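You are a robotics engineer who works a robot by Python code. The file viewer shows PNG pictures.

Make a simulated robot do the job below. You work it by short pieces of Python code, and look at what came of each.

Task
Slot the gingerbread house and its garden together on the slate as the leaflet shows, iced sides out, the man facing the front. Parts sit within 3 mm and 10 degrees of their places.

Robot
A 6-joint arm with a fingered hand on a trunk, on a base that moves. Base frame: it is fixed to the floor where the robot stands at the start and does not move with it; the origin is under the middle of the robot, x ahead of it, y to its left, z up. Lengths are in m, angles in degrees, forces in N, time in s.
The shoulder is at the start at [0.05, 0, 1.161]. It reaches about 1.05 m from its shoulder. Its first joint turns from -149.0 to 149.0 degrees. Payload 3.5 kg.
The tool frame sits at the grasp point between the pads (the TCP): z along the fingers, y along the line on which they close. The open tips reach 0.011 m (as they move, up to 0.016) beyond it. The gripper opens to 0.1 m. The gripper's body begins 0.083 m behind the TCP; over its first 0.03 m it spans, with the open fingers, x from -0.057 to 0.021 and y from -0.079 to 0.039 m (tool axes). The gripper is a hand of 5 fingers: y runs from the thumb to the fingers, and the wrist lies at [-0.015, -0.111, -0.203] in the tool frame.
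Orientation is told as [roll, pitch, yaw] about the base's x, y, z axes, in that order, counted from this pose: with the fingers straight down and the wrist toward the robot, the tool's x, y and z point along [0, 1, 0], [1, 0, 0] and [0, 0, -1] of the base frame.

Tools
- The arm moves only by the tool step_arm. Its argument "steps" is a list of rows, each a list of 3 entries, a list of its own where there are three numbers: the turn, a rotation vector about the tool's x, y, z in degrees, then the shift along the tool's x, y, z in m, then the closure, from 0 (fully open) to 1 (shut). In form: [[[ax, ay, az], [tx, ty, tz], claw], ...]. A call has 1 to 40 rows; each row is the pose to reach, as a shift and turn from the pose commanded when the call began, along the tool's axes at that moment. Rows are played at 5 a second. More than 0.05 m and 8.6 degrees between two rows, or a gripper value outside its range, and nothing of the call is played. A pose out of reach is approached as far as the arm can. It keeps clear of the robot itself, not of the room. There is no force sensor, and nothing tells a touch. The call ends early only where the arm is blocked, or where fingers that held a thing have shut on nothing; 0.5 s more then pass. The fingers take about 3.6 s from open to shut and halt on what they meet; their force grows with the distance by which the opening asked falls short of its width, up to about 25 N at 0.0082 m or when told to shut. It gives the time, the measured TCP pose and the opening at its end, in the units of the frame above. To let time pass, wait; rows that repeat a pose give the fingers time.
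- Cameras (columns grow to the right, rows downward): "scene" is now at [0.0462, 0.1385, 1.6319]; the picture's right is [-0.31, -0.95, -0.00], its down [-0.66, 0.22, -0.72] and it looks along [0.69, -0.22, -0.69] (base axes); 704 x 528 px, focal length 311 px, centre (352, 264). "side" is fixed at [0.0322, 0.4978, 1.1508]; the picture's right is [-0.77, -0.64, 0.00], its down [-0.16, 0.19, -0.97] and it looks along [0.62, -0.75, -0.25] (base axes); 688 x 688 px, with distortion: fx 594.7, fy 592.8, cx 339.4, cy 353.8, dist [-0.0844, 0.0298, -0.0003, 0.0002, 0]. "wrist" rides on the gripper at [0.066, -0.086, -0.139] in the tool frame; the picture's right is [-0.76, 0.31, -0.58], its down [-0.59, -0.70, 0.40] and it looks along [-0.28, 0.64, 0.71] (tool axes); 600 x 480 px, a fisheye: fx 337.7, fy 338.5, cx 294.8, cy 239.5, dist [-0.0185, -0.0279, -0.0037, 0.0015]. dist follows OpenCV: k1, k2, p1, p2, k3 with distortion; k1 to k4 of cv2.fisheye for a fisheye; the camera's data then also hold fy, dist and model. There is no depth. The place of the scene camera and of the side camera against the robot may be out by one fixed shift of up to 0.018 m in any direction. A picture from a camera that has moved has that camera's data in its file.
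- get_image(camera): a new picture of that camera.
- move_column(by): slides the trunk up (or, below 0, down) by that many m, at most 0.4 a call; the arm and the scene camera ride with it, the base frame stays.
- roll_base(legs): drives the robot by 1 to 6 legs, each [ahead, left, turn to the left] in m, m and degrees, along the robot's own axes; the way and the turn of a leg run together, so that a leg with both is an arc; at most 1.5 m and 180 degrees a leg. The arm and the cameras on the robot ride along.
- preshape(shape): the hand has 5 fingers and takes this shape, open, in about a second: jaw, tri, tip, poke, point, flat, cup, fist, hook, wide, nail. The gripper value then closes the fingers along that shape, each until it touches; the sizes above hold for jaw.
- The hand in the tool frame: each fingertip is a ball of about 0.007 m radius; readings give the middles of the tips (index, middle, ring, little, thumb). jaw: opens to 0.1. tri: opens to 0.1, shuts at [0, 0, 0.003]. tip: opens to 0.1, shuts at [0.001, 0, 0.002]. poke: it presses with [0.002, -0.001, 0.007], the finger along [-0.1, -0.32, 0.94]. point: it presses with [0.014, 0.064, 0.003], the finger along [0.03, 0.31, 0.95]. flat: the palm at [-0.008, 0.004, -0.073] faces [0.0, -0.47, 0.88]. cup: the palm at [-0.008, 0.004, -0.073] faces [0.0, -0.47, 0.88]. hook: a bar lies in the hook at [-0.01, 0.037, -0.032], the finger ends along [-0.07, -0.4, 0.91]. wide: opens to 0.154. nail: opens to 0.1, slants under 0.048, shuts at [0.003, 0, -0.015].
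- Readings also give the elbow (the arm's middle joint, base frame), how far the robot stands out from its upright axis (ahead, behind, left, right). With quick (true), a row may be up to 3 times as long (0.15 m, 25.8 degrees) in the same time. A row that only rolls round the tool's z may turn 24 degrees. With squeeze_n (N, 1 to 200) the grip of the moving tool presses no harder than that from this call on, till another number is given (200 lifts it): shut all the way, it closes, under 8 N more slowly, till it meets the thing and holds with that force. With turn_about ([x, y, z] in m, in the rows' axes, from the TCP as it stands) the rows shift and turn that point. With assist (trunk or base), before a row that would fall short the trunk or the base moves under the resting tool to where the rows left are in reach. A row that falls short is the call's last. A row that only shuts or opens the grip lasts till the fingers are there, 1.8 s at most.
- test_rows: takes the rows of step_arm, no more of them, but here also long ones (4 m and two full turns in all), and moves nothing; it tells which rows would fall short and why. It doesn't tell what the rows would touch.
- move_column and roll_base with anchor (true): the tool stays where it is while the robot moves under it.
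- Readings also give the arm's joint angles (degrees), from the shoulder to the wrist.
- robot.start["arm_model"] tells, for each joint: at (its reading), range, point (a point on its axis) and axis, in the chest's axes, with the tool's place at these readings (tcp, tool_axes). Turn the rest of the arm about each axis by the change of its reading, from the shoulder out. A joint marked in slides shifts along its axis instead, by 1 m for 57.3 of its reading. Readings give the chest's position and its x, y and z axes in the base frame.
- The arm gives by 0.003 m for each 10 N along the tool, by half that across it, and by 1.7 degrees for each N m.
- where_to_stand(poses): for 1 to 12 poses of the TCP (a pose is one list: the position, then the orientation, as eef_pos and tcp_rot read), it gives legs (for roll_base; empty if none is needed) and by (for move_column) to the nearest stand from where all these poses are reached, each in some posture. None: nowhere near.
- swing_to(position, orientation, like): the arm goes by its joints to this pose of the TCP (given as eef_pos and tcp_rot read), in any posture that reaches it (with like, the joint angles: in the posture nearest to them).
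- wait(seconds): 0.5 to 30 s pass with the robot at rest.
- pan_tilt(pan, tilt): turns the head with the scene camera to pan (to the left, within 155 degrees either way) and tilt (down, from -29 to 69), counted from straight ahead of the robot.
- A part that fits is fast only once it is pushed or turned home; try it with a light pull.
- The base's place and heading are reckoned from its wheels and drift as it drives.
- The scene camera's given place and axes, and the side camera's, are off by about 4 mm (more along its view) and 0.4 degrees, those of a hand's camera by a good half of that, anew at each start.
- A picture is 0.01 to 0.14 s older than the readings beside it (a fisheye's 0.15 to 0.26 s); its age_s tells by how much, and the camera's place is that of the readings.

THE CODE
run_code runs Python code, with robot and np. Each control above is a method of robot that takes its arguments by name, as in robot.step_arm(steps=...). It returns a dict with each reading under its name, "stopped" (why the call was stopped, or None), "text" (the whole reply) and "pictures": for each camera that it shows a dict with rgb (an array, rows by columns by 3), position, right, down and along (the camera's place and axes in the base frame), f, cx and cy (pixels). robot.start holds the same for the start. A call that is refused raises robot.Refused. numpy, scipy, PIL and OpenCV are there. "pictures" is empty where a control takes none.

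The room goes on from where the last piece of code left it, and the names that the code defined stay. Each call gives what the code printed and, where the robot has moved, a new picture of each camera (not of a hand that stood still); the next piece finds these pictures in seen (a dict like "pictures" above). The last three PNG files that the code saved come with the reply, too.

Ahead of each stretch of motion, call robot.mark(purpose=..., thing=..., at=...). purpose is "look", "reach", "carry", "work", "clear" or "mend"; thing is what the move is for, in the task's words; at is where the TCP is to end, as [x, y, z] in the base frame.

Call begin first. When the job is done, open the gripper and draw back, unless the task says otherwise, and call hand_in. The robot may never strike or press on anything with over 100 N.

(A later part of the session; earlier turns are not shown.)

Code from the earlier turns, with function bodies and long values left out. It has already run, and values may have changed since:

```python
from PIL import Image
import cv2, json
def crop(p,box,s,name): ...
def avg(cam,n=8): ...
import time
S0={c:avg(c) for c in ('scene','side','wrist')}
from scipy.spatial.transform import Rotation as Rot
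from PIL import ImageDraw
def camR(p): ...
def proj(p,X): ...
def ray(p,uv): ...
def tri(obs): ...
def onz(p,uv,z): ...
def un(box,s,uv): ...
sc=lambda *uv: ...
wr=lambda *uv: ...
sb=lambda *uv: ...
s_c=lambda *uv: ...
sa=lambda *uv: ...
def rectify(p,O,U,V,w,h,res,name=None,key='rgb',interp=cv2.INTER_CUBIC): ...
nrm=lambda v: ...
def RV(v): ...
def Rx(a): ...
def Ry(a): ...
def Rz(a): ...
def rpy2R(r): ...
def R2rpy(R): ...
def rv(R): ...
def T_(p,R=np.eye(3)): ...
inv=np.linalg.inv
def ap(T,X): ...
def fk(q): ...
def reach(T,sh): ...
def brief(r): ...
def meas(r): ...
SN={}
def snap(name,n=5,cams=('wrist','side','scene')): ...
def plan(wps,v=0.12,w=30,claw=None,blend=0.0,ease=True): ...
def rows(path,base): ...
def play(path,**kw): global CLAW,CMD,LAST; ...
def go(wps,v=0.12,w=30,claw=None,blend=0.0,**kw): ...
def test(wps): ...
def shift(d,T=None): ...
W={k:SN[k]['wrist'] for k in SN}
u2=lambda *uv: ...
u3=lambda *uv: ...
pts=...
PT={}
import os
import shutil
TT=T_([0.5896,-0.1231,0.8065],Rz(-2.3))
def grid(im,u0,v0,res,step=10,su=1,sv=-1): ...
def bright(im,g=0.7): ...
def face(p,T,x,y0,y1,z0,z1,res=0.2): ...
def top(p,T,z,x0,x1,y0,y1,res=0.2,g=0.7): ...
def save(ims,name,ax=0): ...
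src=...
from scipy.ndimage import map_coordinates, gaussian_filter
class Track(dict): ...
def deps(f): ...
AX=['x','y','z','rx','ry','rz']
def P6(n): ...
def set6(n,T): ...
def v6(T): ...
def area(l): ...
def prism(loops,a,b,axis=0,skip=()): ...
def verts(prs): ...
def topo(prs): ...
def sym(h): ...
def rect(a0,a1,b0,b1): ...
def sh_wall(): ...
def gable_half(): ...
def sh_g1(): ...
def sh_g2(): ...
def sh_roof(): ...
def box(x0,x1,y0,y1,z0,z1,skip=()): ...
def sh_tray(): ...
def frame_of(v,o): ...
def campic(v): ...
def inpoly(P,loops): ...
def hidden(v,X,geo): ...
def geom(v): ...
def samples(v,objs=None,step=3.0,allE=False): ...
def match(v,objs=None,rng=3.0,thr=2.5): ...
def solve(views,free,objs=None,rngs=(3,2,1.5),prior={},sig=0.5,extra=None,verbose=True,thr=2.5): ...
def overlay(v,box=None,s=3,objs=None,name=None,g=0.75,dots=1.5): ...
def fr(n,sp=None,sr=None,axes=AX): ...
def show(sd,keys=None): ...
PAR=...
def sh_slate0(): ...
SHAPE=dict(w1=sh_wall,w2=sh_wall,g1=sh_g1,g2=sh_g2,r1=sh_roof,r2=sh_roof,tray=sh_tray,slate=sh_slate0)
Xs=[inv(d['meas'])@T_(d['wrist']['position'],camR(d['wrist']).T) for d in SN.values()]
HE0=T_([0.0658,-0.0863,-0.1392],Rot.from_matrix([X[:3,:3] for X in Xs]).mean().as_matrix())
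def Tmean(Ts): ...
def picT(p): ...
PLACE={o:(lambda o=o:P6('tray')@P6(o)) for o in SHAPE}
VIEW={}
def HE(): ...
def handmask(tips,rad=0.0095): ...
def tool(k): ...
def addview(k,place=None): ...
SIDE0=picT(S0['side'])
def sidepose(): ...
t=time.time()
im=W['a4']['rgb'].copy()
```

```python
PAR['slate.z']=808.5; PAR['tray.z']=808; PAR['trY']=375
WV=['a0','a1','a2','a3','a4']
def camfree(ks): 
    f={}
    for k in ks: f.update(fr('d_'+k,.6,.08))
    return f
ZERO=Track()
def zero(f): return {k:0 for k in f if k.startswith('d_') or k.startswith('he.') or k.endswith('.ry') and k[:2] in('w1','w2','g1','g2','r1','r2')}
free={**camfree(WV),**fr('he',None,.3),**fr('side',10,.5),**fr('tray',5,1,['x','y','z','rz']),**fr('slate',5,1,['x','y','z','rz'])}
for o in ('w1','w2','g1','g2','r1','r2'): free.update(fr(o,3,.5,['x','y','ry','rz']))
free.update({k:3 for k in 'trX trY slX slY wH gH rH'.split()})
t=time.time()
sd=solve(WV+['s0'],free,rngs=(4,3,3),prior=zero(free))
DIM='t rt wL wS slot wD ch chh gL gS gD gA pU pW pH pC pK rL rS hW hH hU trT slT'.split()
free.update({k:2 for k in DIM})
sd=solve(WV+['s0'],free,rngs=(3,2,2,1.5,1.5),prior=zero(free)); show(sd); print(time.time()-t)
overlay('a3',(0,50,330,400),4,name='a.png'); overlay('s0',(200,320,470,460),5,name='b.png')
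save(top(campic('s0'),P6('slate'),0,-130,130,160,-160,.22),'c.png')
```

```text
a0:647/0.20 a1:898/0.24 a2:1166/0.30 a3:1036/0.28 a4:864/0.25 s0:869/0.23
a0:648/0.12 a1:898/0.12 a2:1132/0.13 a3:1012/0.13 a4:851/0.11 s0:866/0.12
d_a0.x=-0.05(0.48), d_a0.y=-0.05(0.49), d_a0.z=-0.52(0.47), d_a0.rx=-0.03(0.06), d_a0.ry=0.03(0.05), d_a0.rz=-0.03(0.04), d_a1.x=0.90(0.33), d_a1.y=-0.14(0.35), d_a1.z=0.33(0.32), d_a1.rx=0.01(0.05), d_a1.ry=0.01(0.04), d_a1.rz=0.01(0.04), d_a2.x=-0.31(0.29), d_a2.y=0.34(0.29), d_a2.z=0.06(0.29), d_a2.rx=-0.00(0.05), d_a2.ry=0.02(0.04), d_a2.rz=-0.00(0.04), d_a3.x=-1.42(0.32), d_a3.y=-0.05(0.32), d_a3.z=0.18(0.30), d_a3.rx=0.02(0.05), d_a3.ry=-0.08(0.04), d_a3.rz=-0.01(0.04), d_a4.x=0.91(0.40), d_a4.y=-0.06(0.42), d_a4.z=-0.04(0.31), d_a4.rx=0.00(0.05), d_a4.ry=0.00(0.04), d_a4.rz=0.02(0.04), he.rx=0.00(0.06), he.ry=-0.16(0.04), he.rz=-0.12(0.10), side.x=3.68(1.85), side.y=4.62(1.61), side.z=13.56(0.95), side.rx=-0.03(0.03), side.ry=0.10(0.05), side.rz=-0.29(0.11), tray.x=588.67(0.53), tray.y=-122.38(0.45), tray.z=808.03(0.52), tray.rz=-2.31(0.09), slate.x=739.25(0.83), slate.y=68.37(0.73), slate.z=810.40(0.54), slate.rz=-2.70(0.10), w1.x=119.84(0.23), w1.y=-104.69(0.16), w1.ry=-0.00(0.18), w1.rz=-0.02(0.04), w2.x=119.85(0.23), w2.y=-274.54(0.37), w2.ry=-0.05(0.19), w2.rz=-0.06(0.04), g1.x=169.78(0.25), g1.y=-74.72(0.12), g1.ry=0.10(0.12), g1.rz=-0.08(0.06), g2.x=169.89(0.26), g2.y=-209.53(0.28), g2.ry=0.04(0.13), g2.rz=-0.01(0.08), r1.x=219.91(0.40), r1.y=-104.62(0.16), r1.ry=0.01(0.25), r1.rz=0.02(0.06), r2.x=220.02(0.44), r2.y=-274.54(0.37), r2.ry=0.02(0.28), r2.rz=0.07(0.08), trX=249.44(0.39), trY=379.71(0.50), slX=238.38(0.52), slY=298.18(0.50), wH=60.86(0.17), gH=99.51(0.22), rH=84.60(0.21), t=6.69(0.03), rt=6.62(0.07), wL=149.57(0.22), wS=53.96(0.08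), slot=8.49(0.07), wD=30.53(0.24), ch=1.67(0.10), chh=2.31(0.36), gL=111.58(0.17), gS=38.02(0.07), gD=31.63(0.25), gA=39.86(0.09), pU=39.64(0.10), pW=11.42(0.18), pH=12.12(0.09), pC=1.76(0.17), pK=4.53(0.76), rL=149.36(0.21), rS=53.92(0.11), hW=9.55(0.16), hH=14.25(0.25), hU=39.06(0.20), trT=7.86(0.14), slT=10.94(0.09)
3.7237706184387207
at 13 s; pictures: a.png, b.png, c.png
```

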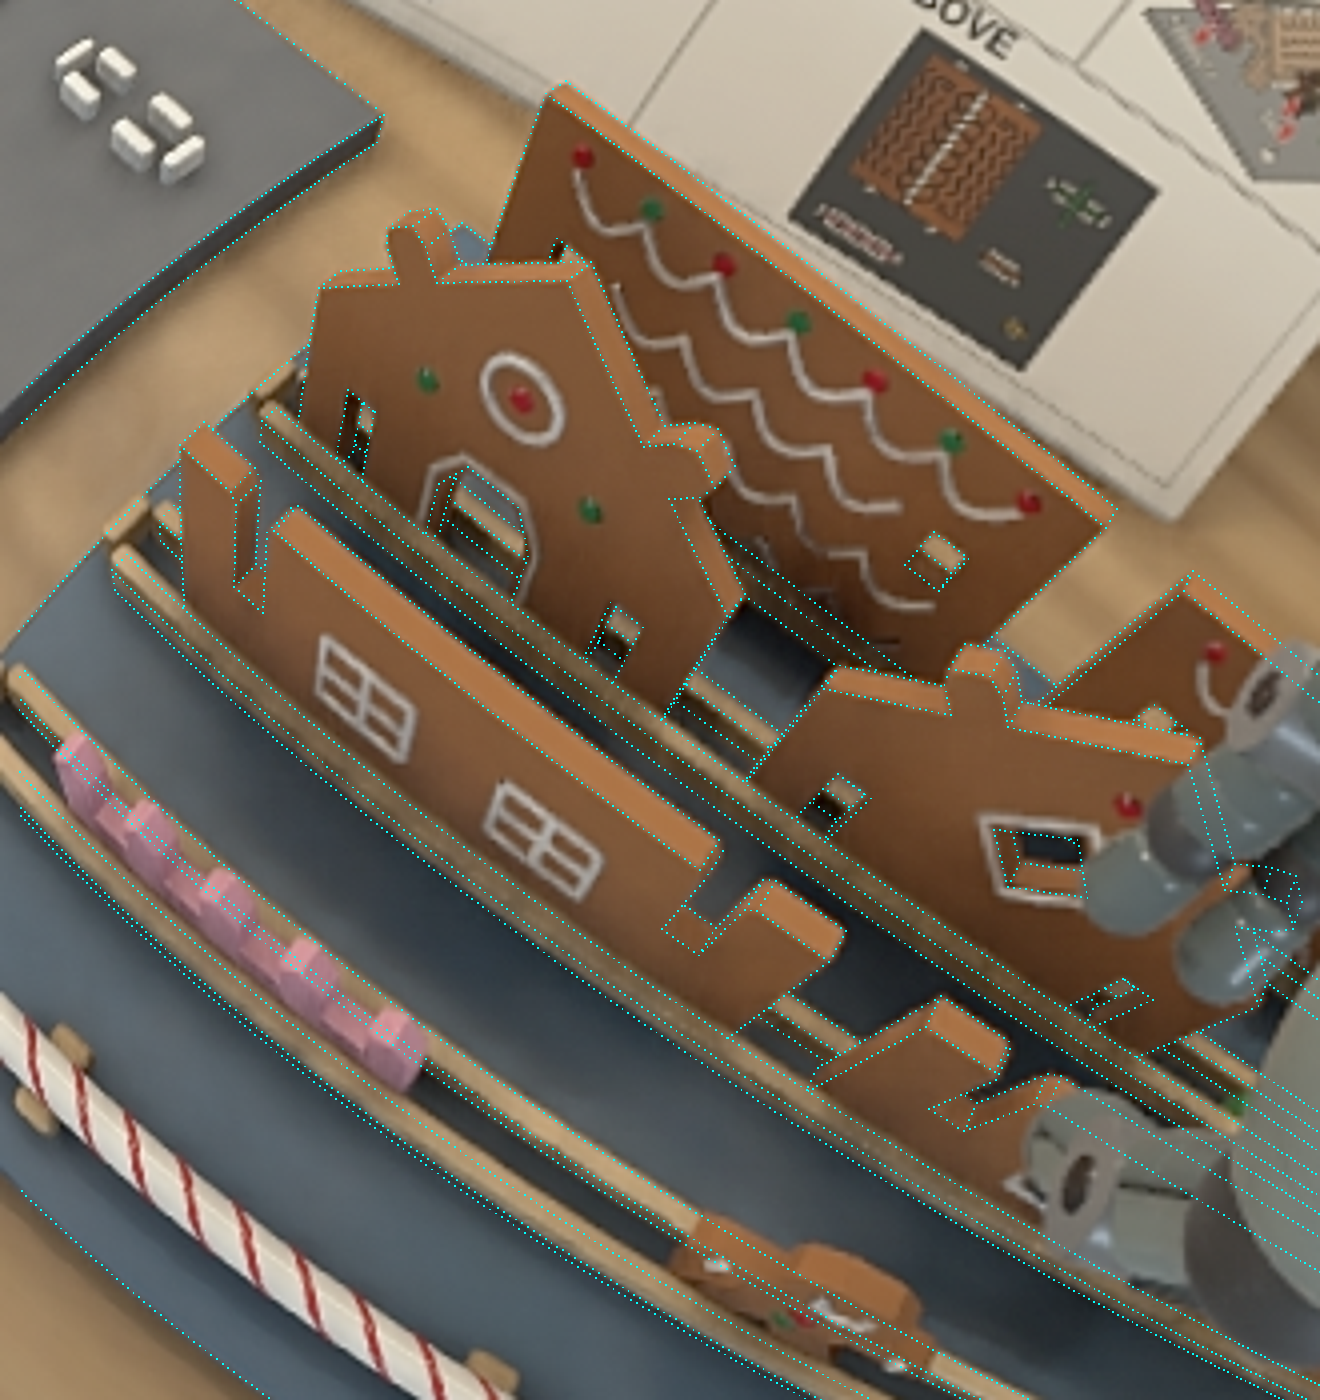

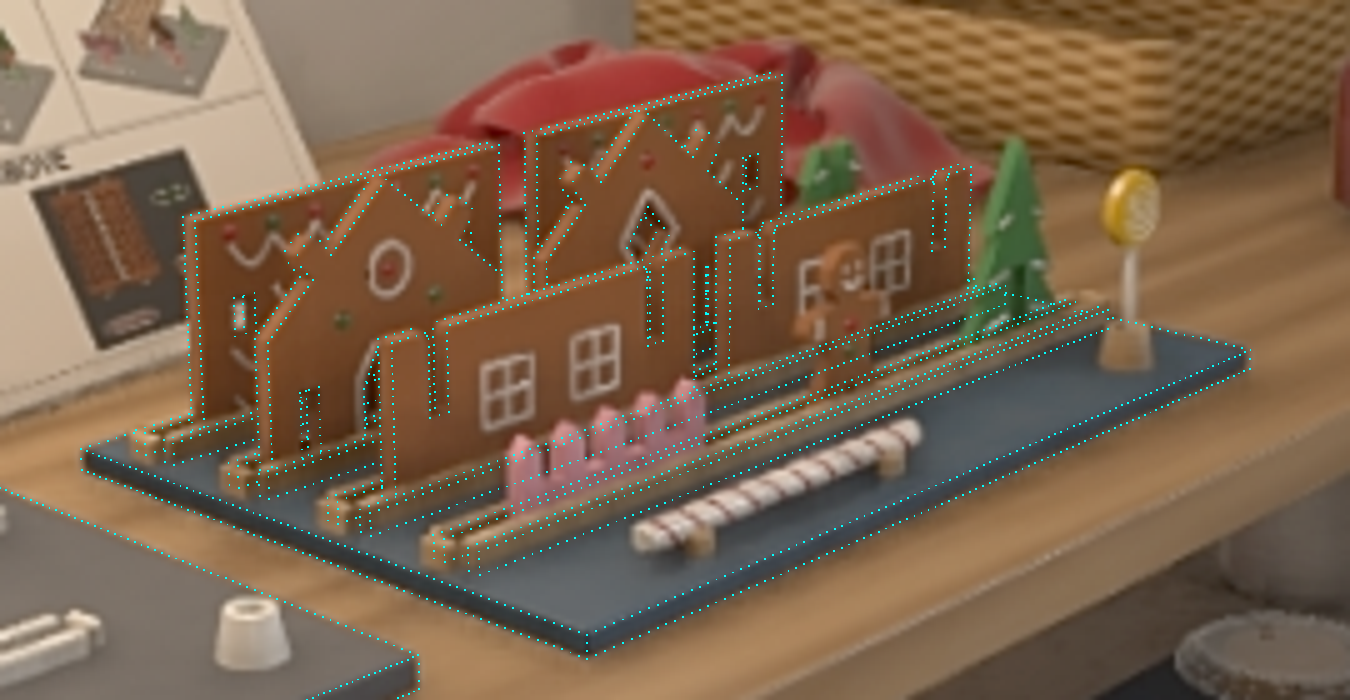

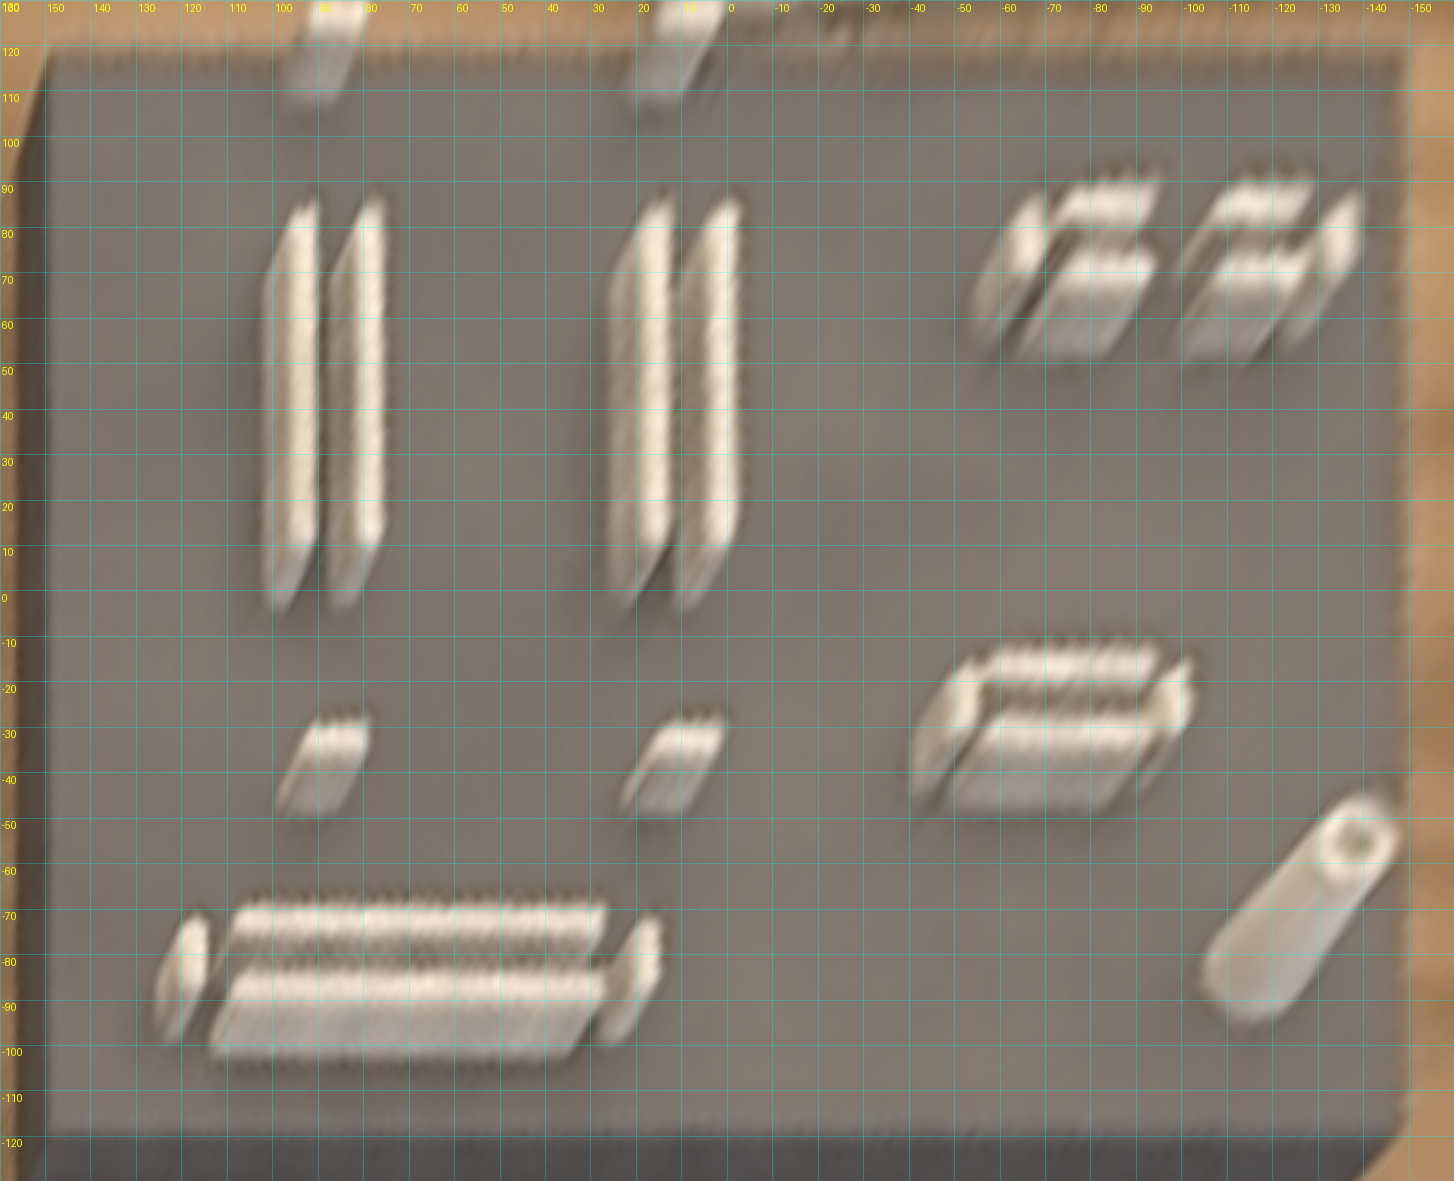

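```python
def railx(x0,x1,y):
    p=PAR; w,h,c=p['aW']/2,p['aH'],p['aC']
    return prism([[(y-w,0),(y+w,0),(y+w,h-c),(y+w-c,h),(y-w+c,h),(y-w,h-c)]],x0,x1,0)
def raily(y0,y1,x):
    p=PAR; w,h,c=p['aW']/2,p['aH'],p['aC']
    return prism([[(0,x-w),(0,x+w),(h-c,x+w),(h,x+w-c),(h,x-w+c),(h-c,x-w)]],y0,y1,1)
def sh_rails():
    p=PAR; o=[]; d=p['aD']; e=p['aE']/2
    for s in(-1,1):
        y=p['hy']+s*p['gS']; x=p['hx']
        for q in(-1,1): o+=[railx(x-p['hl'],x+p['hl'],y+q*d),raily(y-e,y+e,x+q*p['hs'])]
    for n in 'mf':
        x,y=p[n+'x'],p[n+'y']
        for q in(-1,1): o+=[raily(y-p[n+'l'],y+p[n+'l'],x+q*d),railx(x-e,x+e,y+q*p[n+'s'])]
    x,y=p['tx'],p['ty']
    for q in(-1,1): o+=[raily(y+p['ti'],y+p['tl'],x+q*d),raily(y-p['tl'],y-p['ti'],x+q*d),railx(x-e,x+e,y+q*p['ts'])]
    return o
PAR.update(aW=5,aH=8,aC=1.2,aD=6.8,aE=12,hx=32,hy=55,hl=35,hs=78.5,mx=-38,my=-66,ml=16,ms=24,fx=-93,fy=74,fl=40,fs=49.5,tx=62,ty=-90,ti=7,tl=25,ts=33.5,row0=70,rowd=50)
SHAPE['rails']=sh_rails; PLACE['rails']=PLACE['slate']
for v in VIEW: VIEW[v]['objs']['rails']=PLACE['rails']
# only silhouette edges of the rails
src=src.replace("if a and b and F[f1][1]@F[f2][1]>0.8 and not allE: continue","if a and b and (F[f1][1]@F[f2][1]>0.8 or o=='rails') and not allE: continue")
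src=src.replace("spline_filter(V['pic']['rgb'][...,c].astype(float))","spline_filter((V['pic']['rgb'][...,c]/255.)**GAM)")
src=src.replace("G=np.linalg.norm(pr[:,4:]-pr[:,:-4],axis=2)","pr=pr*255/GAM/np.maximum(pr.mean(1,keepdims=True),.01)**(1-1/GAM); G=np.linalg.norm(pr[:,4:]-pr[:,:-4],axis=2)")
src=src.replace("class Track(dict):","class Track_(dict):")
exec(src)
RP='hx hy hl hs mx my ml ms fx fy fl fs tx ty ti tl ts aW aH aD aE'.split()
free.update({k:2 for k in RP})
for GAM in (1.0,2.2):
    for v in VIEW: VIEW[v].pop('img',None)
    sd=solve(WV+['s0'],free,rngs=(2,2,1.5,1.5,1.5),prior=zero(free)); show(sd,[k for k in sd if not k.startswith('d_')])
overlay('s0',(0,400,300,540),4.6,name='a.png')
TT=P6('tray')
save([face(campic('a1'),TT,66.6,-170,-360,0,100,.14),face(campic('a0'),TT,66.6,-170,-360,0,100,.14)],'b.png')
save([np.concatenate([face(campic('a1'),TT,166.6,-280,-365,0,90,.14),face(campic('a2'),TT,166.6,-280,-365,0,90,.14)],1),face(campic('s0'),TT,66.6,-30,-240,0,70,.16)],'c.png')
```

```text
a0:650/0.12 a1:908/0.13 a2:1151/0.13 a3:1064/0.13 a4:971/0.11 s0:1078/0.12
he.rx=-0.00(0.06), he.ry=-0.17(0.04), he.rz=-0.13(0.10), side.x=2.20(1.82), side.y=4.48(1.59), side.z=13.98(0.89), side.rx=-0.02(0.03), side.ry=0.10(0.05), side.rz=-0.24(0.11), tray.x=588.61(0.52), tray.y=-122.58(0.45), tray.z=808.10(0.52), tray.rz=-2.29(0.09), slate.x=738.66(0.82), slate.y=68.43(0.72), slate.z=810.65(0.53), slate.rz=-2.68(0.10), w1.x=119.72(0.23), w1.y=-104.62(0.15), w1.ry=0.03(0.19), w1.rz=-0.02(0.04), w2.x=119.70(0.24), w2.y=-274.36(0.36), w2.ry=0.02(0.20), w2.rz=-0.06(0.04), g1.x=169.69(0.25), g1.y=-74.66(0.12), g1.ry=0.07(0.12), g1.rz=-0.07(0.06), g2.x=169.81(0.26), g2.y=-209.40(0.28), g2.ry=0.03(0.13), g2.rz=0.01(0.08), r1.x=219.84(0.40), r1.y=-104.54(0.16), r1.ry=-0.06(0.25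), r1.rz=0.03(0.06), r2.x=219.91(0.43), r2.y=-274.37(0.36), r2.ry=0.02(0.28), r2.rz=0.09(0.08), trX=249.36(0.39), trY=379.54(0.49), slX=238.69(0.50), slY=298.76(0.47), wH=60.93(0.16), gH=99.56(0.22), rH=84.66(0.21), t=6.68(0.03), rt=6.61(0.07), wL=149.48(0.21), wS=53.93(0.08), slot=8.48(0.07), wD=30.71(0.24), ch=1.67(0.10), chh=2.31(0.36), gL=111.50(0.17), gS=37.97(0.07), gD=31.71(0.25), gA=39.87(0.09), pU=39.67(0.10), pW=11.46(0.17), pH=12.12(0.09), pC=1.82(0.16), pK=4.01(0.74), rL=149.28(0.21), rS=53.90(0.11), hW=9.54(0.16), hH=14.24(0.25), hU=39.07(0.20), trT=7.90(0.14), slT=10.97(0.09), hx=30.99(0.31), hy=54.66(0.14), hl=35.15(0.56), hs=78.14(0.33), mx=-38.50(0.36), my=-65.67(0.33), ml=17.23(0.59), ms=23.18(0.32), fx=-93.49(0.34), fy=74.70(0.28), fl=39.37(0.35), fs=48.80(0.28), tx=60.36(0.23), ty=-89.79(0.20), ti=7.68(0.30), tl=25.00(0.31), ts=33.48(0.16), aW=4.97(0.20), aH=8.45(0.18), aD=7.04(0.06), aE=12.46(0.40)
a0:648/0.13 a1:902/0.13 a2:1134/0.13 a3:1044/0.13 a4:959/0.13 s0:1081/0.13
he.rx=0.06(0.06), he.ry=-0.15(0.04), he.rz=-0.13(0.10), side.x=1.76(1.83), side.y=5.13(1.60), side.z=13.43(0.87), side.rx=-0.03(0.03), side.ry=0.07(0.05), side.rz=-0.25(0.11), tray.x=588.51(0.53), tray.y=-122.29(0.45), tray.z=808.08(0.52), tray.rz=-2.32(0.09), slate.x=738.47(0.82), slate.y=68.71(0.72), slate.z=810.58(0.54), slate.rz=-2.69(0.10), w1.x=119.62(0.23), w1.y=-104.72(0.15), w1.ry=0.02(0.19), w1.rz=0.00(0.04), w2.x=119.46(0.24), w2.y=-274.56(0.36), w2.ry=0.20(0.20), w2.rz=-0.03(0.04), g1.x=169.53(0.25), g1.y=-74.71(0.12), g1.ry=0.14(0.12), g1.rz=-0.03(0.06), g2.x=169.70(0.26), g2.y=-209.55(0.28), g2.ry=0.09(0.13), g2.rz=-0.04(0.08), r1.x=219.80(0.40), r1.y=-104.63(0.16), r1.ry=-0.02(0.25), r1.rz=0.02(0.06), r2.x=219.72(0.44), r2.y=-274.54(0.37), r2.ry=0.13(0.28), r2.rz=0.07(0.08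), trX=249.34(0.39), trY=379.92(0.49), slX=238.57(0.50), slY=298.72(0.47), wH=60.76(0.16), gH=99.41(0.22), rH=84.58(0.21), t=6.40(0.03), rt=6.52(0.07), wL=149.45(0.22), wS=53.95(0.08), slot=8.62(0.07), wD=30.48(0.25), ch=1.68(0.10), chh=2.73(0.41), gL=111.61(0.17), gS=37.97(0.07), gD=31.42(0.26), gA=39.94(0.09), pU=39.68(0.10), pW=11.44(0.18), pH=12.14(0.10), pC=1.99(0.16), pK=3.96(0.69), rL=149.76(0.21), rS=53.89(0.11), hW=9.19(0.18), hH=13.54(0.25), hU=39.18(0.20), trT=8.58(0.15), slT=11.49(0.09), hx=30.77(0.31), hy=54.85(0.14), hl=35.42(0.58), hs=78.23(0.33), mx=-39.16(0.35), my=-64.95(0.32), ml=17.20(0.58), ms=22.69(0.31), fx=-93.87(0.34), fy=74.97(0.28), fl=39.25(0.35), fs=48.76(0.28), tx=60.24(0.23), ty=-89.86(0.21), ti=7.73(0.37), tl=24.86(0.36), ts=33.56(0.17), aW=4.71(0.20), aH=8.29(0.18), aD=7.07(0.06), aE=12.49(0.43)
at 13 s; pictures: a.png, b.png, c.png
```

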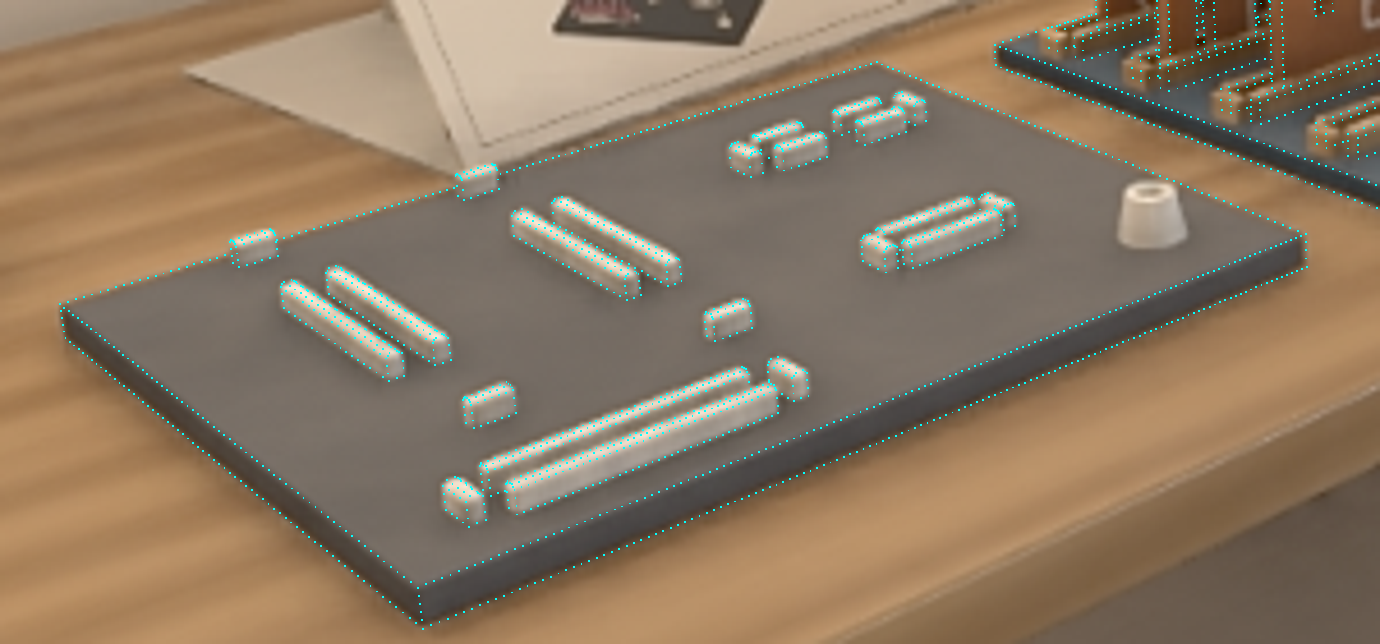

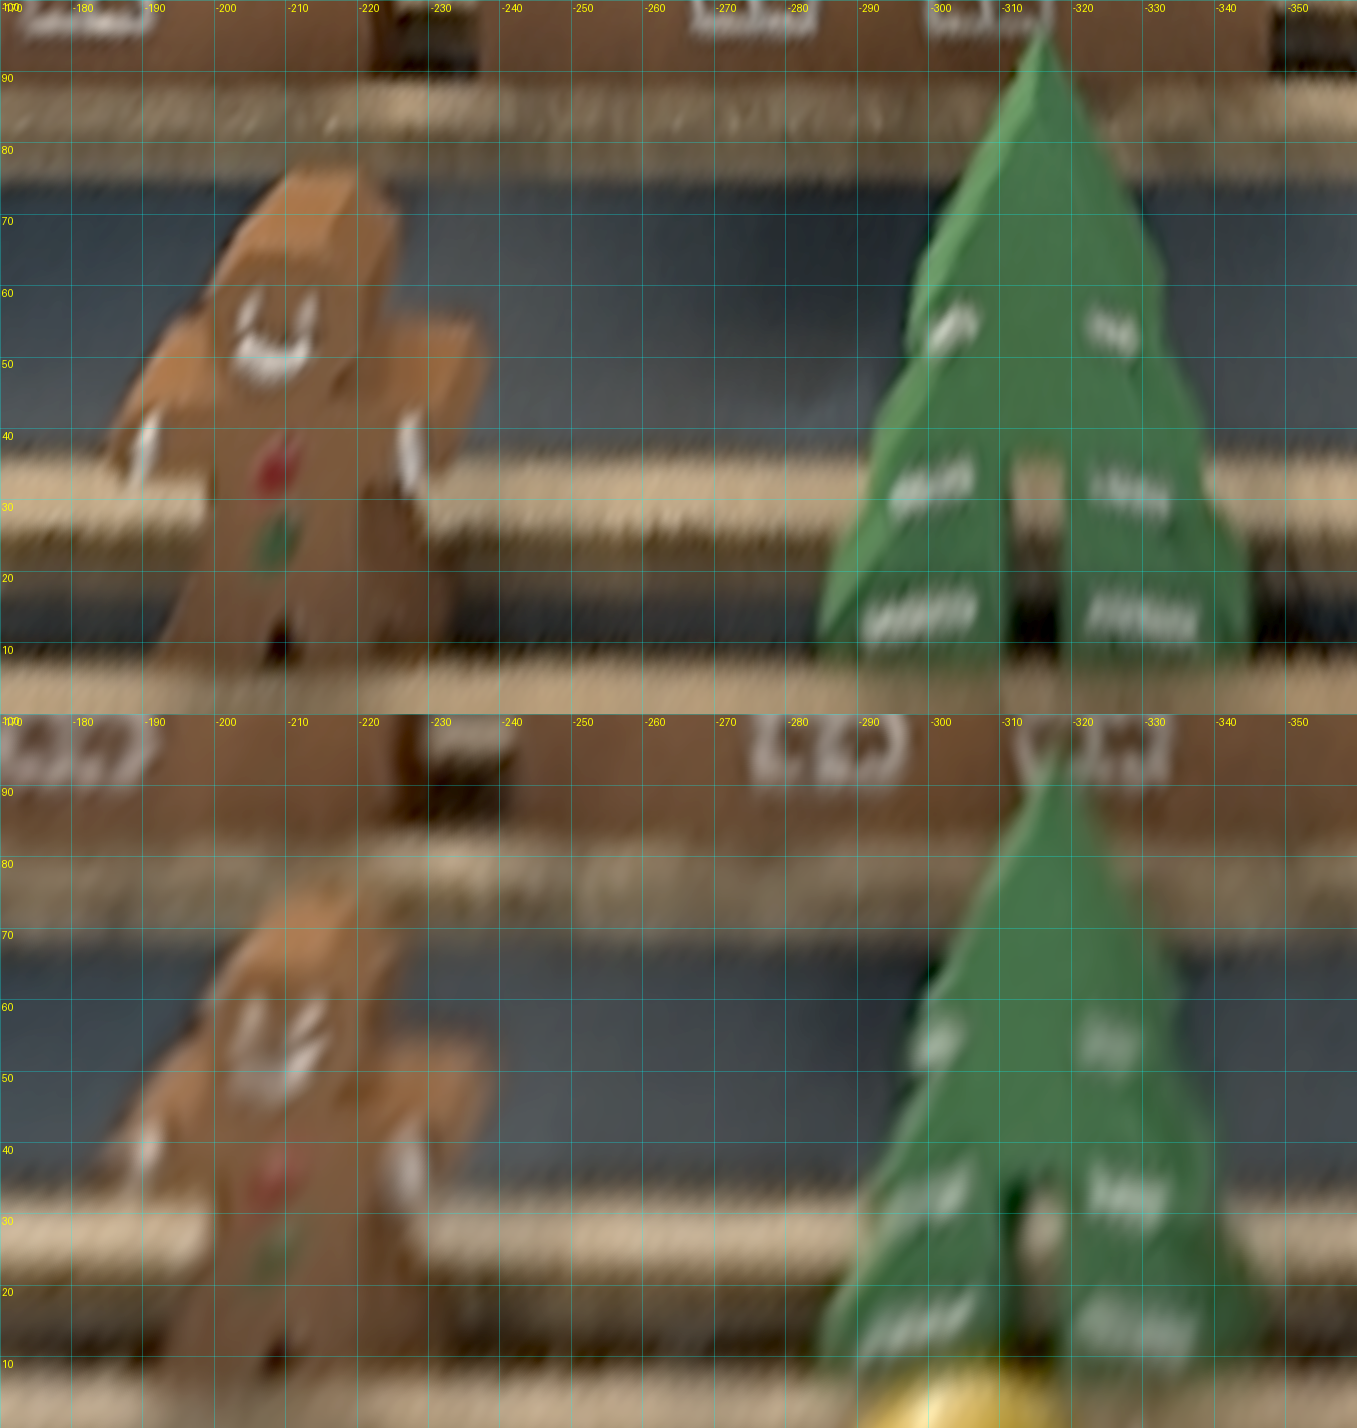

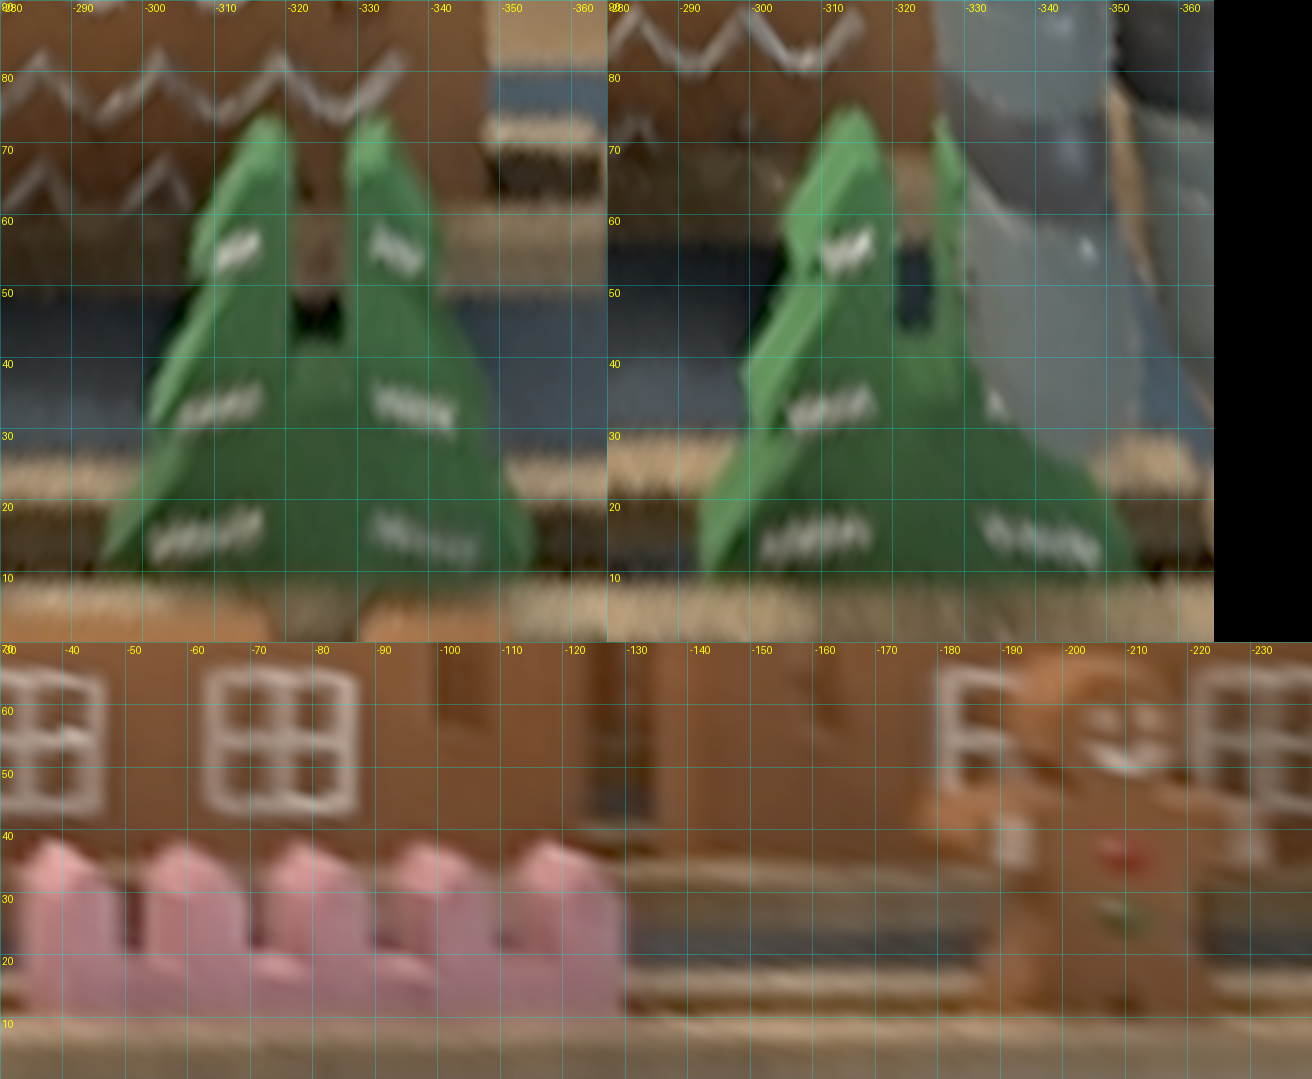

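```python
GAM=1.0
for v in VIEW: VIEW[v].pop('img',None)
def tree_half():
    p=PAR; return [(p['e0'],0),(p['e0'],p['z0']),(p['e1'],p['z1']),(p['e2'],p['z1']),(p['e3'],p['z2']),(p['e4'],p['z2'])]
def sh_t1():
    p=PAR; w=p['tslot']/2; H=p['t1H']; e=p['e4']*(p['t2H']-H)/(p['t2H']-p['z2'])
    return [prism([sym(tree_half()+[(e,H),(w+p['ch'],H),(w,H-p['chh']),(w,p['t1D'])])],-p['tt']/2,p['tt']/2)]
def sh_t2():
    p=PAR; w=p['tslot']/2
    return [prism([sym([(w,p['t2D']),(w,p['chh']),(w+p['ch'],0)]+tree_half()+[(0,p['t2H'])])],-p['tt']/2,p['tt']/2)]
def sh_man():
    p=PAR; R=p['mR']; c=p['mC']; k=R*np.tan(np.pi/8)
    return [prism([sym([(0,15),(4,0),(p['mF'],0),(p['mW'],22),(p['mW'],32),(20,31),(p['mA'],36),(20,p['mSh']),(k+1.5,p['mSh']),(R,c-k),(R,c+k),(k,c+R)])],-p['mt']/2,p['mt']/2)]
def sh_fence():
    p=PAR; w=p['fW']/2; l=[(2*p['fP']+w,0)]
    for k in (2,1,0,-1,-2):
        y=k*p['fP']; l+=([(y+w,p['fB'])] if k<2 else [])+[(y+w,p['fS']),(y,p['fH']),(y-w,p['fS'])]+([(y-w,p['fB'])] if k>-2 else [])
    l+=[(-2*p['fP']-w,0)]
    return [prism([l],-p['ft']/2,p['ft']/2)]
def circ(r,n=24,c=(0,0)): a=np.arange(n)*2*np.pi/n; return list(zip(c[0]+r*np.cos(a),c[1]+r*np.sin(a)))
def sh_cane(): p=PAR; return [prism([circ(p['cR'])],-p['cL']/2,p['cL']/2,1)]
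def sh_lol(): p=PAR; return [prism([circ(p['lR'],12)],-p['lt']/2,p['lt']/2),prism([circ(p['sR'],16)],-p['sL'],-p['lR'],2)]
PAR.update(e0=30,z0=9,e1=18,z1=30,e2=23,e3=12,z2=52,e4=16,t1H=66,t2H=86,t1D=35,t2D=36,tt=6.7,tslot=8.5,mR=10,mC=54,mF=18,mW=11,mA=24,mSh=43.5,mt=8,fW=10,fP=20,fB=18,fS=30,fH=37,ft=6.7,cR=5,cL=130,lR=12,lt=7,sR=2.5,sL=60)
for o,f,v in (('t1',sh_t1,[170,-324.5,0]),('t2',sh_t2,[70,-314.5,0]),('man',sh_man,[70,-209.5,0]),('fence',sh_fence,[70,-84.5,0]),('cane',sh_cane,[30,-115,10]),('lol',sh_lol,[28,-335,60])):
    SHAPE[o]=f; set6(o,v); PLACE[o]=(lambda o=o:P6('tray')@P6(o))
    for k in VIEW: VIEW[k]['objs'][o]=PLACE[o]
cp=campic
for n,o in dict(lol=[(cp('a1'),u2(272,545)),(cp('a2'),u2(432,820)),(cp('s0'),sb(1131,208))],caneL=[(cp('a4'),[97,402]),(cp('s0'),sb(643,537))],caneR=[(cp('a2'),u2(84,618)),(cp('s0'),sb(912,432)),(cp('a1'),u2(46,404))]).items():
    X,e=tri(o); print(n,ap(inv(P6('tray')),X)*1000,e)
def tipdraw(v,k,box,s,tips=None):
    im=Image.fromarray(overlay(v,box,s,objs=['none'])); d=ImageDraw.Draw(im); p=campic(v)
    for tp in (SN[k]['tips'] if tips is None else tips):
        X=ap(tool(k),tp); dv=nrm(X-p['position']); a=nrm(np.cross(dv,[0,0,1])); b=np.cross(dv,a); th=np.linspace(0,2*np.pi,40)
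        for u in (proj(p,X+0.007*(np.outer(np.cos(th),a)+np.outer(np.sin(th),b)))+.5-box[:2])*s: d.rectangle([u[0]-1,u[1]-1,u[0],u[1]],fill=(255,0,0))
    return np.array(im)
save([tipdraw('a1','a1',(230,220,350,410),5),tipdraw('a3','a3',(230,220,350,410),5)],'a.png',1)
save([tipdraw('a2s','a2',(370,260,440,340),9),tipdraw('a4s','a4',(280,290,350,370),9)],'b.png',1)
```

```text
lol [  25.1168 -329.6946   63.4561] [array([-0.1, -0.6]), array([ 0.2, -0.1]), array([0.3, 0.1])]
caneL [ 22.5282 -51.509   10.5871] [array([-0.4, -1.4]), array([ 0.6, -0. ])]
caneR [  22.1734 -189.0759   10.3422] [array([-0. ,  0.2]), array([-0.1, -0.1]), array([0. , 0.1])]
at 13 s; pictures: a.png, b.png
```

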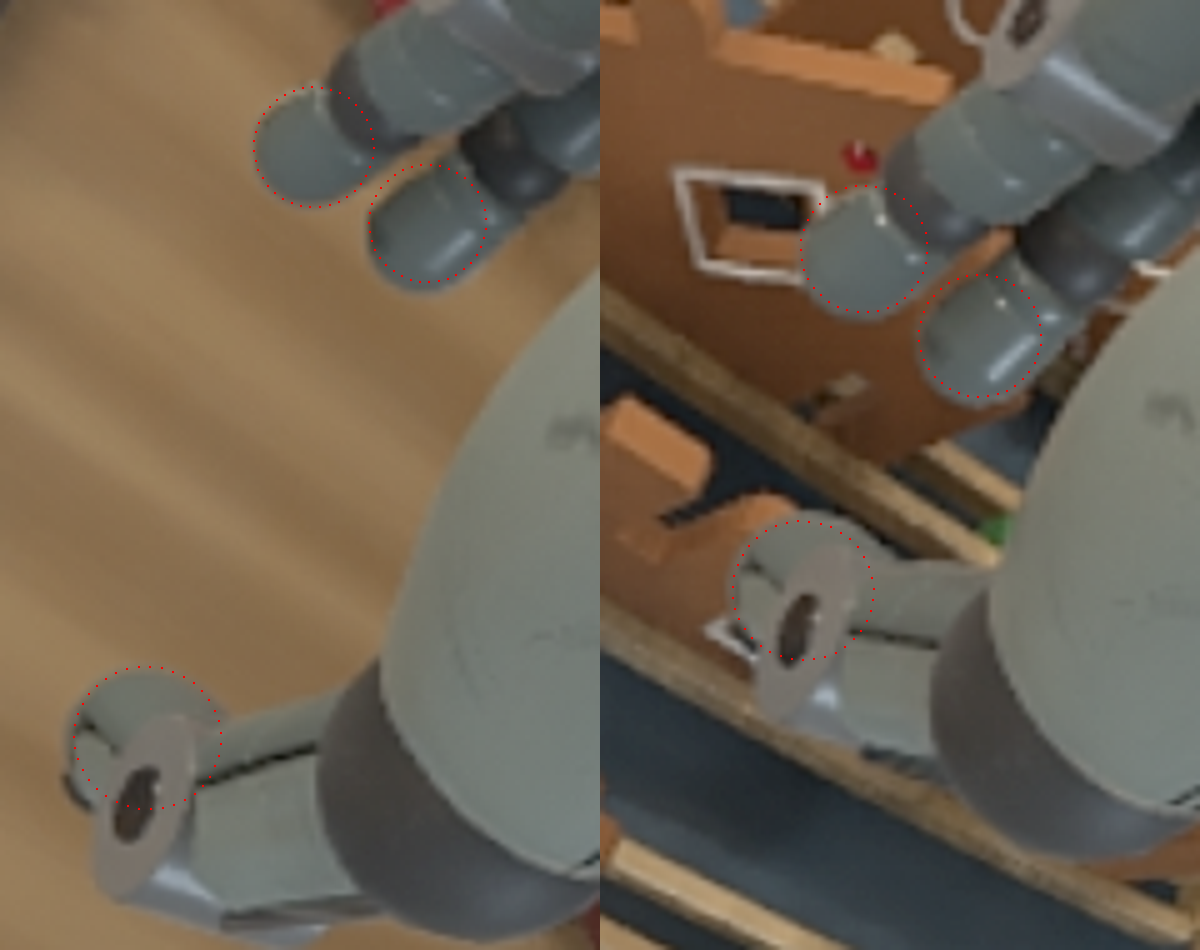

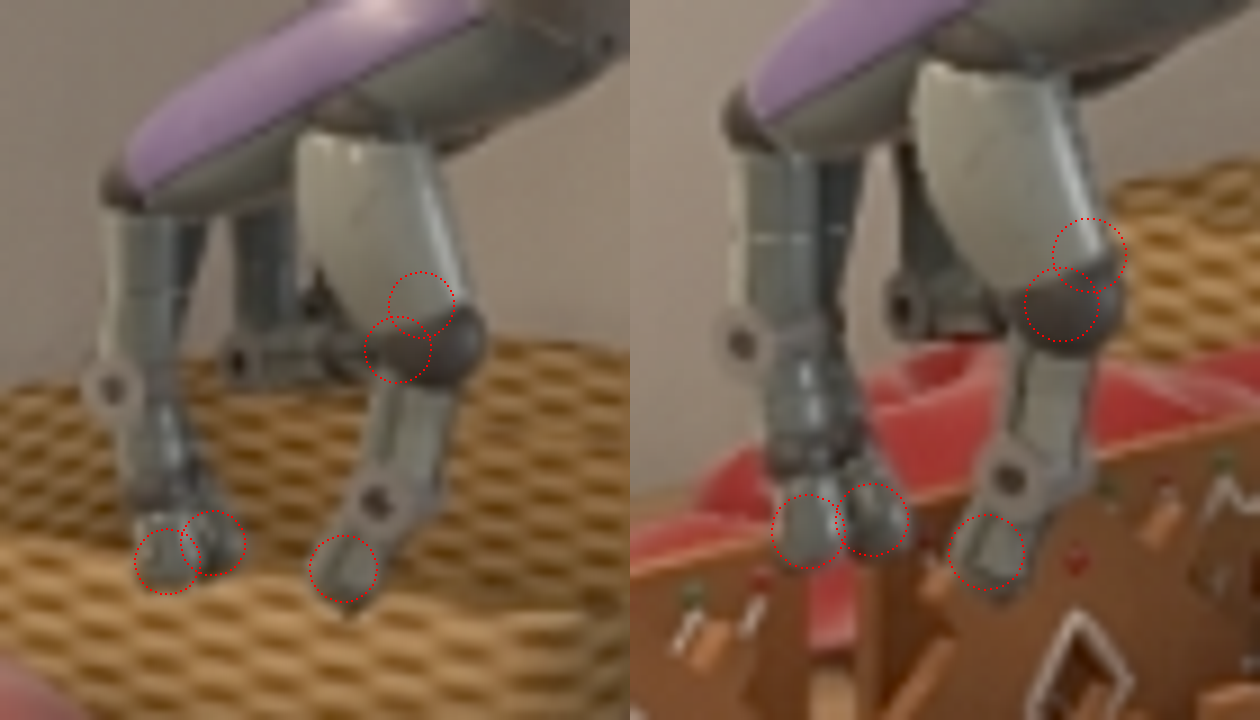

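```python
set6('cane',[22.3,-120,10]); PAR['cL']=140; set6('lol',[25,-329.7,63.5]); PAR['sL']=63.5
src=src.replace("o=='rails'","o in('rails','lol')"); exec(src)
for o in ('t1','t2','man','fence'): free.update(fr(o,2,.3,['x','y','rz']))
free.update(fr('cane',2,1,['x','y','z','rz'])); free.update(fr('lol',2,3,['x','y','z','rz']))
GP='e0 z0 e1 z1 e2 e3 z2 e4 t1H t2H t1D t2D tt tslot mR mC mF mW mA mSh mt fW fP fB fS fH ft cR cL lR lt sR'.split()
free.update({k:1.5 for k in GP})
sd=solve(WV+['s0'],free,rngs=(3,2,2,1.5,1.5),prior=zero(free)); show(sd,GP+[k for k in sd if k.split('.')[0] in('t1','t2','man','fence','cane','lol','w1','tray','slate')])
RG=np.array([[0,1,0],[1,0,0],[0,0,-1.]]).T
def grasp(z,y=0,x=0,R=np.eye(3)): return T_(np.array([x,y,z])/1000,R@RG)
def upright(T): return T_(T[:3,3],Rz(v6(T)[5]))
G=upright(PLACE['w1']())@grasp(51)
robot.mark(purpose='reach',thing='side wall',at=G[:3,3].tolist())
go([shift([0,0,.03],G),G],v=0.06,blend=.2); snap('a5'); addview('a5')
def loc(k,objs=None,rngs=(5,3,2,1.5)):
    f=fr('d_'+k,2,.2); sd=solve([k],f,objs=objs,rngs=rngs,prior=zero(f))
    print(k,'vis-meas',v6(T_(tool(k)[:3,3]-SN[k]['meas'][:3,3],tool(k)[:3,:3]@SN[k]['meas'][:3,:3].T)),'vis-cmd',v6(T_(tool(k)[:3,3]-SN[k]['cmd'][:3,3],tool(k)[:3,:3]@SN[k]['cmd'][:3,:3].T)))
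loc('a5')
print(ap(inv(PLACE['w1']())@tool('a5'),SN['a5']['tips'])*1000)
for k in WV: print(k,'vis-meas',(tool(k)[:3,3]-SN[k]['meas'][:3,3])*1000,'vis-cmd',(tool(k)[:3,3]-SN[k]['cmd'][:3,3])*1000,'vis-cam',((tool(k)@HE0)[:3,3]-SN[k]['wrist']['position'])*1000)
overlay('a5',(0,100,400,480),3,name='a.png');overlay('a1',(0,80,280,330),4.5,name='b.png')
```

```text
a0:816/0.14 a1:1198/0.15 a2:1489/0.14 a3:1519/0.14 a4:1455/0.13 s0:1249/0.13
e0=30.13(0.20), z0=10.51(0.51), e1=16.98(0.40), z1=29.39(0.27), e2=23.65(0.15), e3=11.55(0.28), z2=51.69(0.24), e4=17.72(0.11), t1H=66.71(0.44), t2H=86.49(0.27), t1D=34.84(0.39), t2D=35.94(0.52), tt=6.60(0.07), tslot=8.21(0.19), mR=10.99(0.09), mC=54.20(0.22), mF=18.95(0.19), mW=12.03(0.33), mA=24.67(0.16), mSh=43.68(0.27), mt=6.60(0.07), fW=10.08(0.10), fP=19.94(0.04), fB=17.11(0.26), fS=29.18(0.23), fH=35.84(0.32), ft=6.59(0.07), cR=5.04(0.03), cL=140.00(1.50), lR=12.22(0.23), lt=8.72(0.20), sR=2.40(0.12), tray.x=588.71(0.50), tray.y=-122.58(0.43), tray.z=808.24(0.48), tray.rz=-2.31(0.09), slate.x=738.70(0.79), slate.y=68.42(0.67), slate.z=810.77(0.49), slate.rz=-2.69(0.10), w1.x=119.67(0.22), w1.y=-104.60(0.14), w1.ry=0.03(0.18), w1.rz=-0.03(0.04), t1.x=169.69(0.23), t1.y=-324.21(0.39), t1.rz=0.10(0.23), t2.x=69.70(0.11), t2.y=-314.43(0.37), t2.rz=-0.33(0.14), man.x=69.79(0.11), man.y=-209.45(0.26), man.rz=-0.24(0.14), fence.x=69.57(0.10), fence.y=-84.71(0.12), fence.rz=-0.04(0.07), cane.x=22.74(0.06), cane.y=-120.00(2.00), cane.z=10.16(0.19), cane.rz=-0.05(0.05), lol.x=24.48(0.12), lol.y=-329.24(0.41), lol.z=63.64(0.47), lol.rz=0.06(0.82)
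t 14.3 pos [0.7047, -0.2311, 0.8603] rot [0.0, 0.1, -2.1] err mm [0.6 0.8 1.1] deg [0.   0.1  0.24] gap 0.0236 q [28.1, 74.3, 0.0, 3.2, 22.9, -42.6, -38.5] chest 1.2086 stopped None
a5:1344/0.14
a5 vis-meas [ 0.3  -1.02  0.89  0.08  0.04  0.01] vis-cmd [ 0.95 -0.2   1.95  0.08  0.14  0.25]
[[ 19.9879   8.5291  49.4243]
 [ 20.5623  -9.1674  48.4992]
 [-16.7909 -23.2904  94.1511]
 [-14.6327 -33.3918 101.9334]
 [-19.2742   0.0589  50.3874]]
a0 vis-meas [-0.2357 -0.2452  0.3687] vis-cmd [-0.2357 -0.2452  0.3687] vis-cam [0.2452 0.0102 0.4572]
a1 vis-meas [-0.2499  1.2935 -0.2399] vis-cmd [ 0.6501  0.8935 -0.1399] vis-cam [ 0.1683  0.5671 -0.2271]
a2 vis-meas [ 0.9006 -0.6329 -0.0487] vis-cmd [0.4006 1.3671 1.4513] vis-cam [-0.2928  0.1177  0.0088]
a3 vis-meas [-0.5352 -1.51   -0.3014] vis-cmd [-1.4352  1.29   -0.9014] vis-cam [-0.0129 -1.192  -0.0888]
a4 vis-meas [-0.0373  0.9014  0.3607] vis-cmd [-0.1373  0.4014 -0.0393] vis-cam [ 0.0352  0.7247 -0.3185]
at 14 s; pictures: scene, wrist, side, a.png, b.png
```

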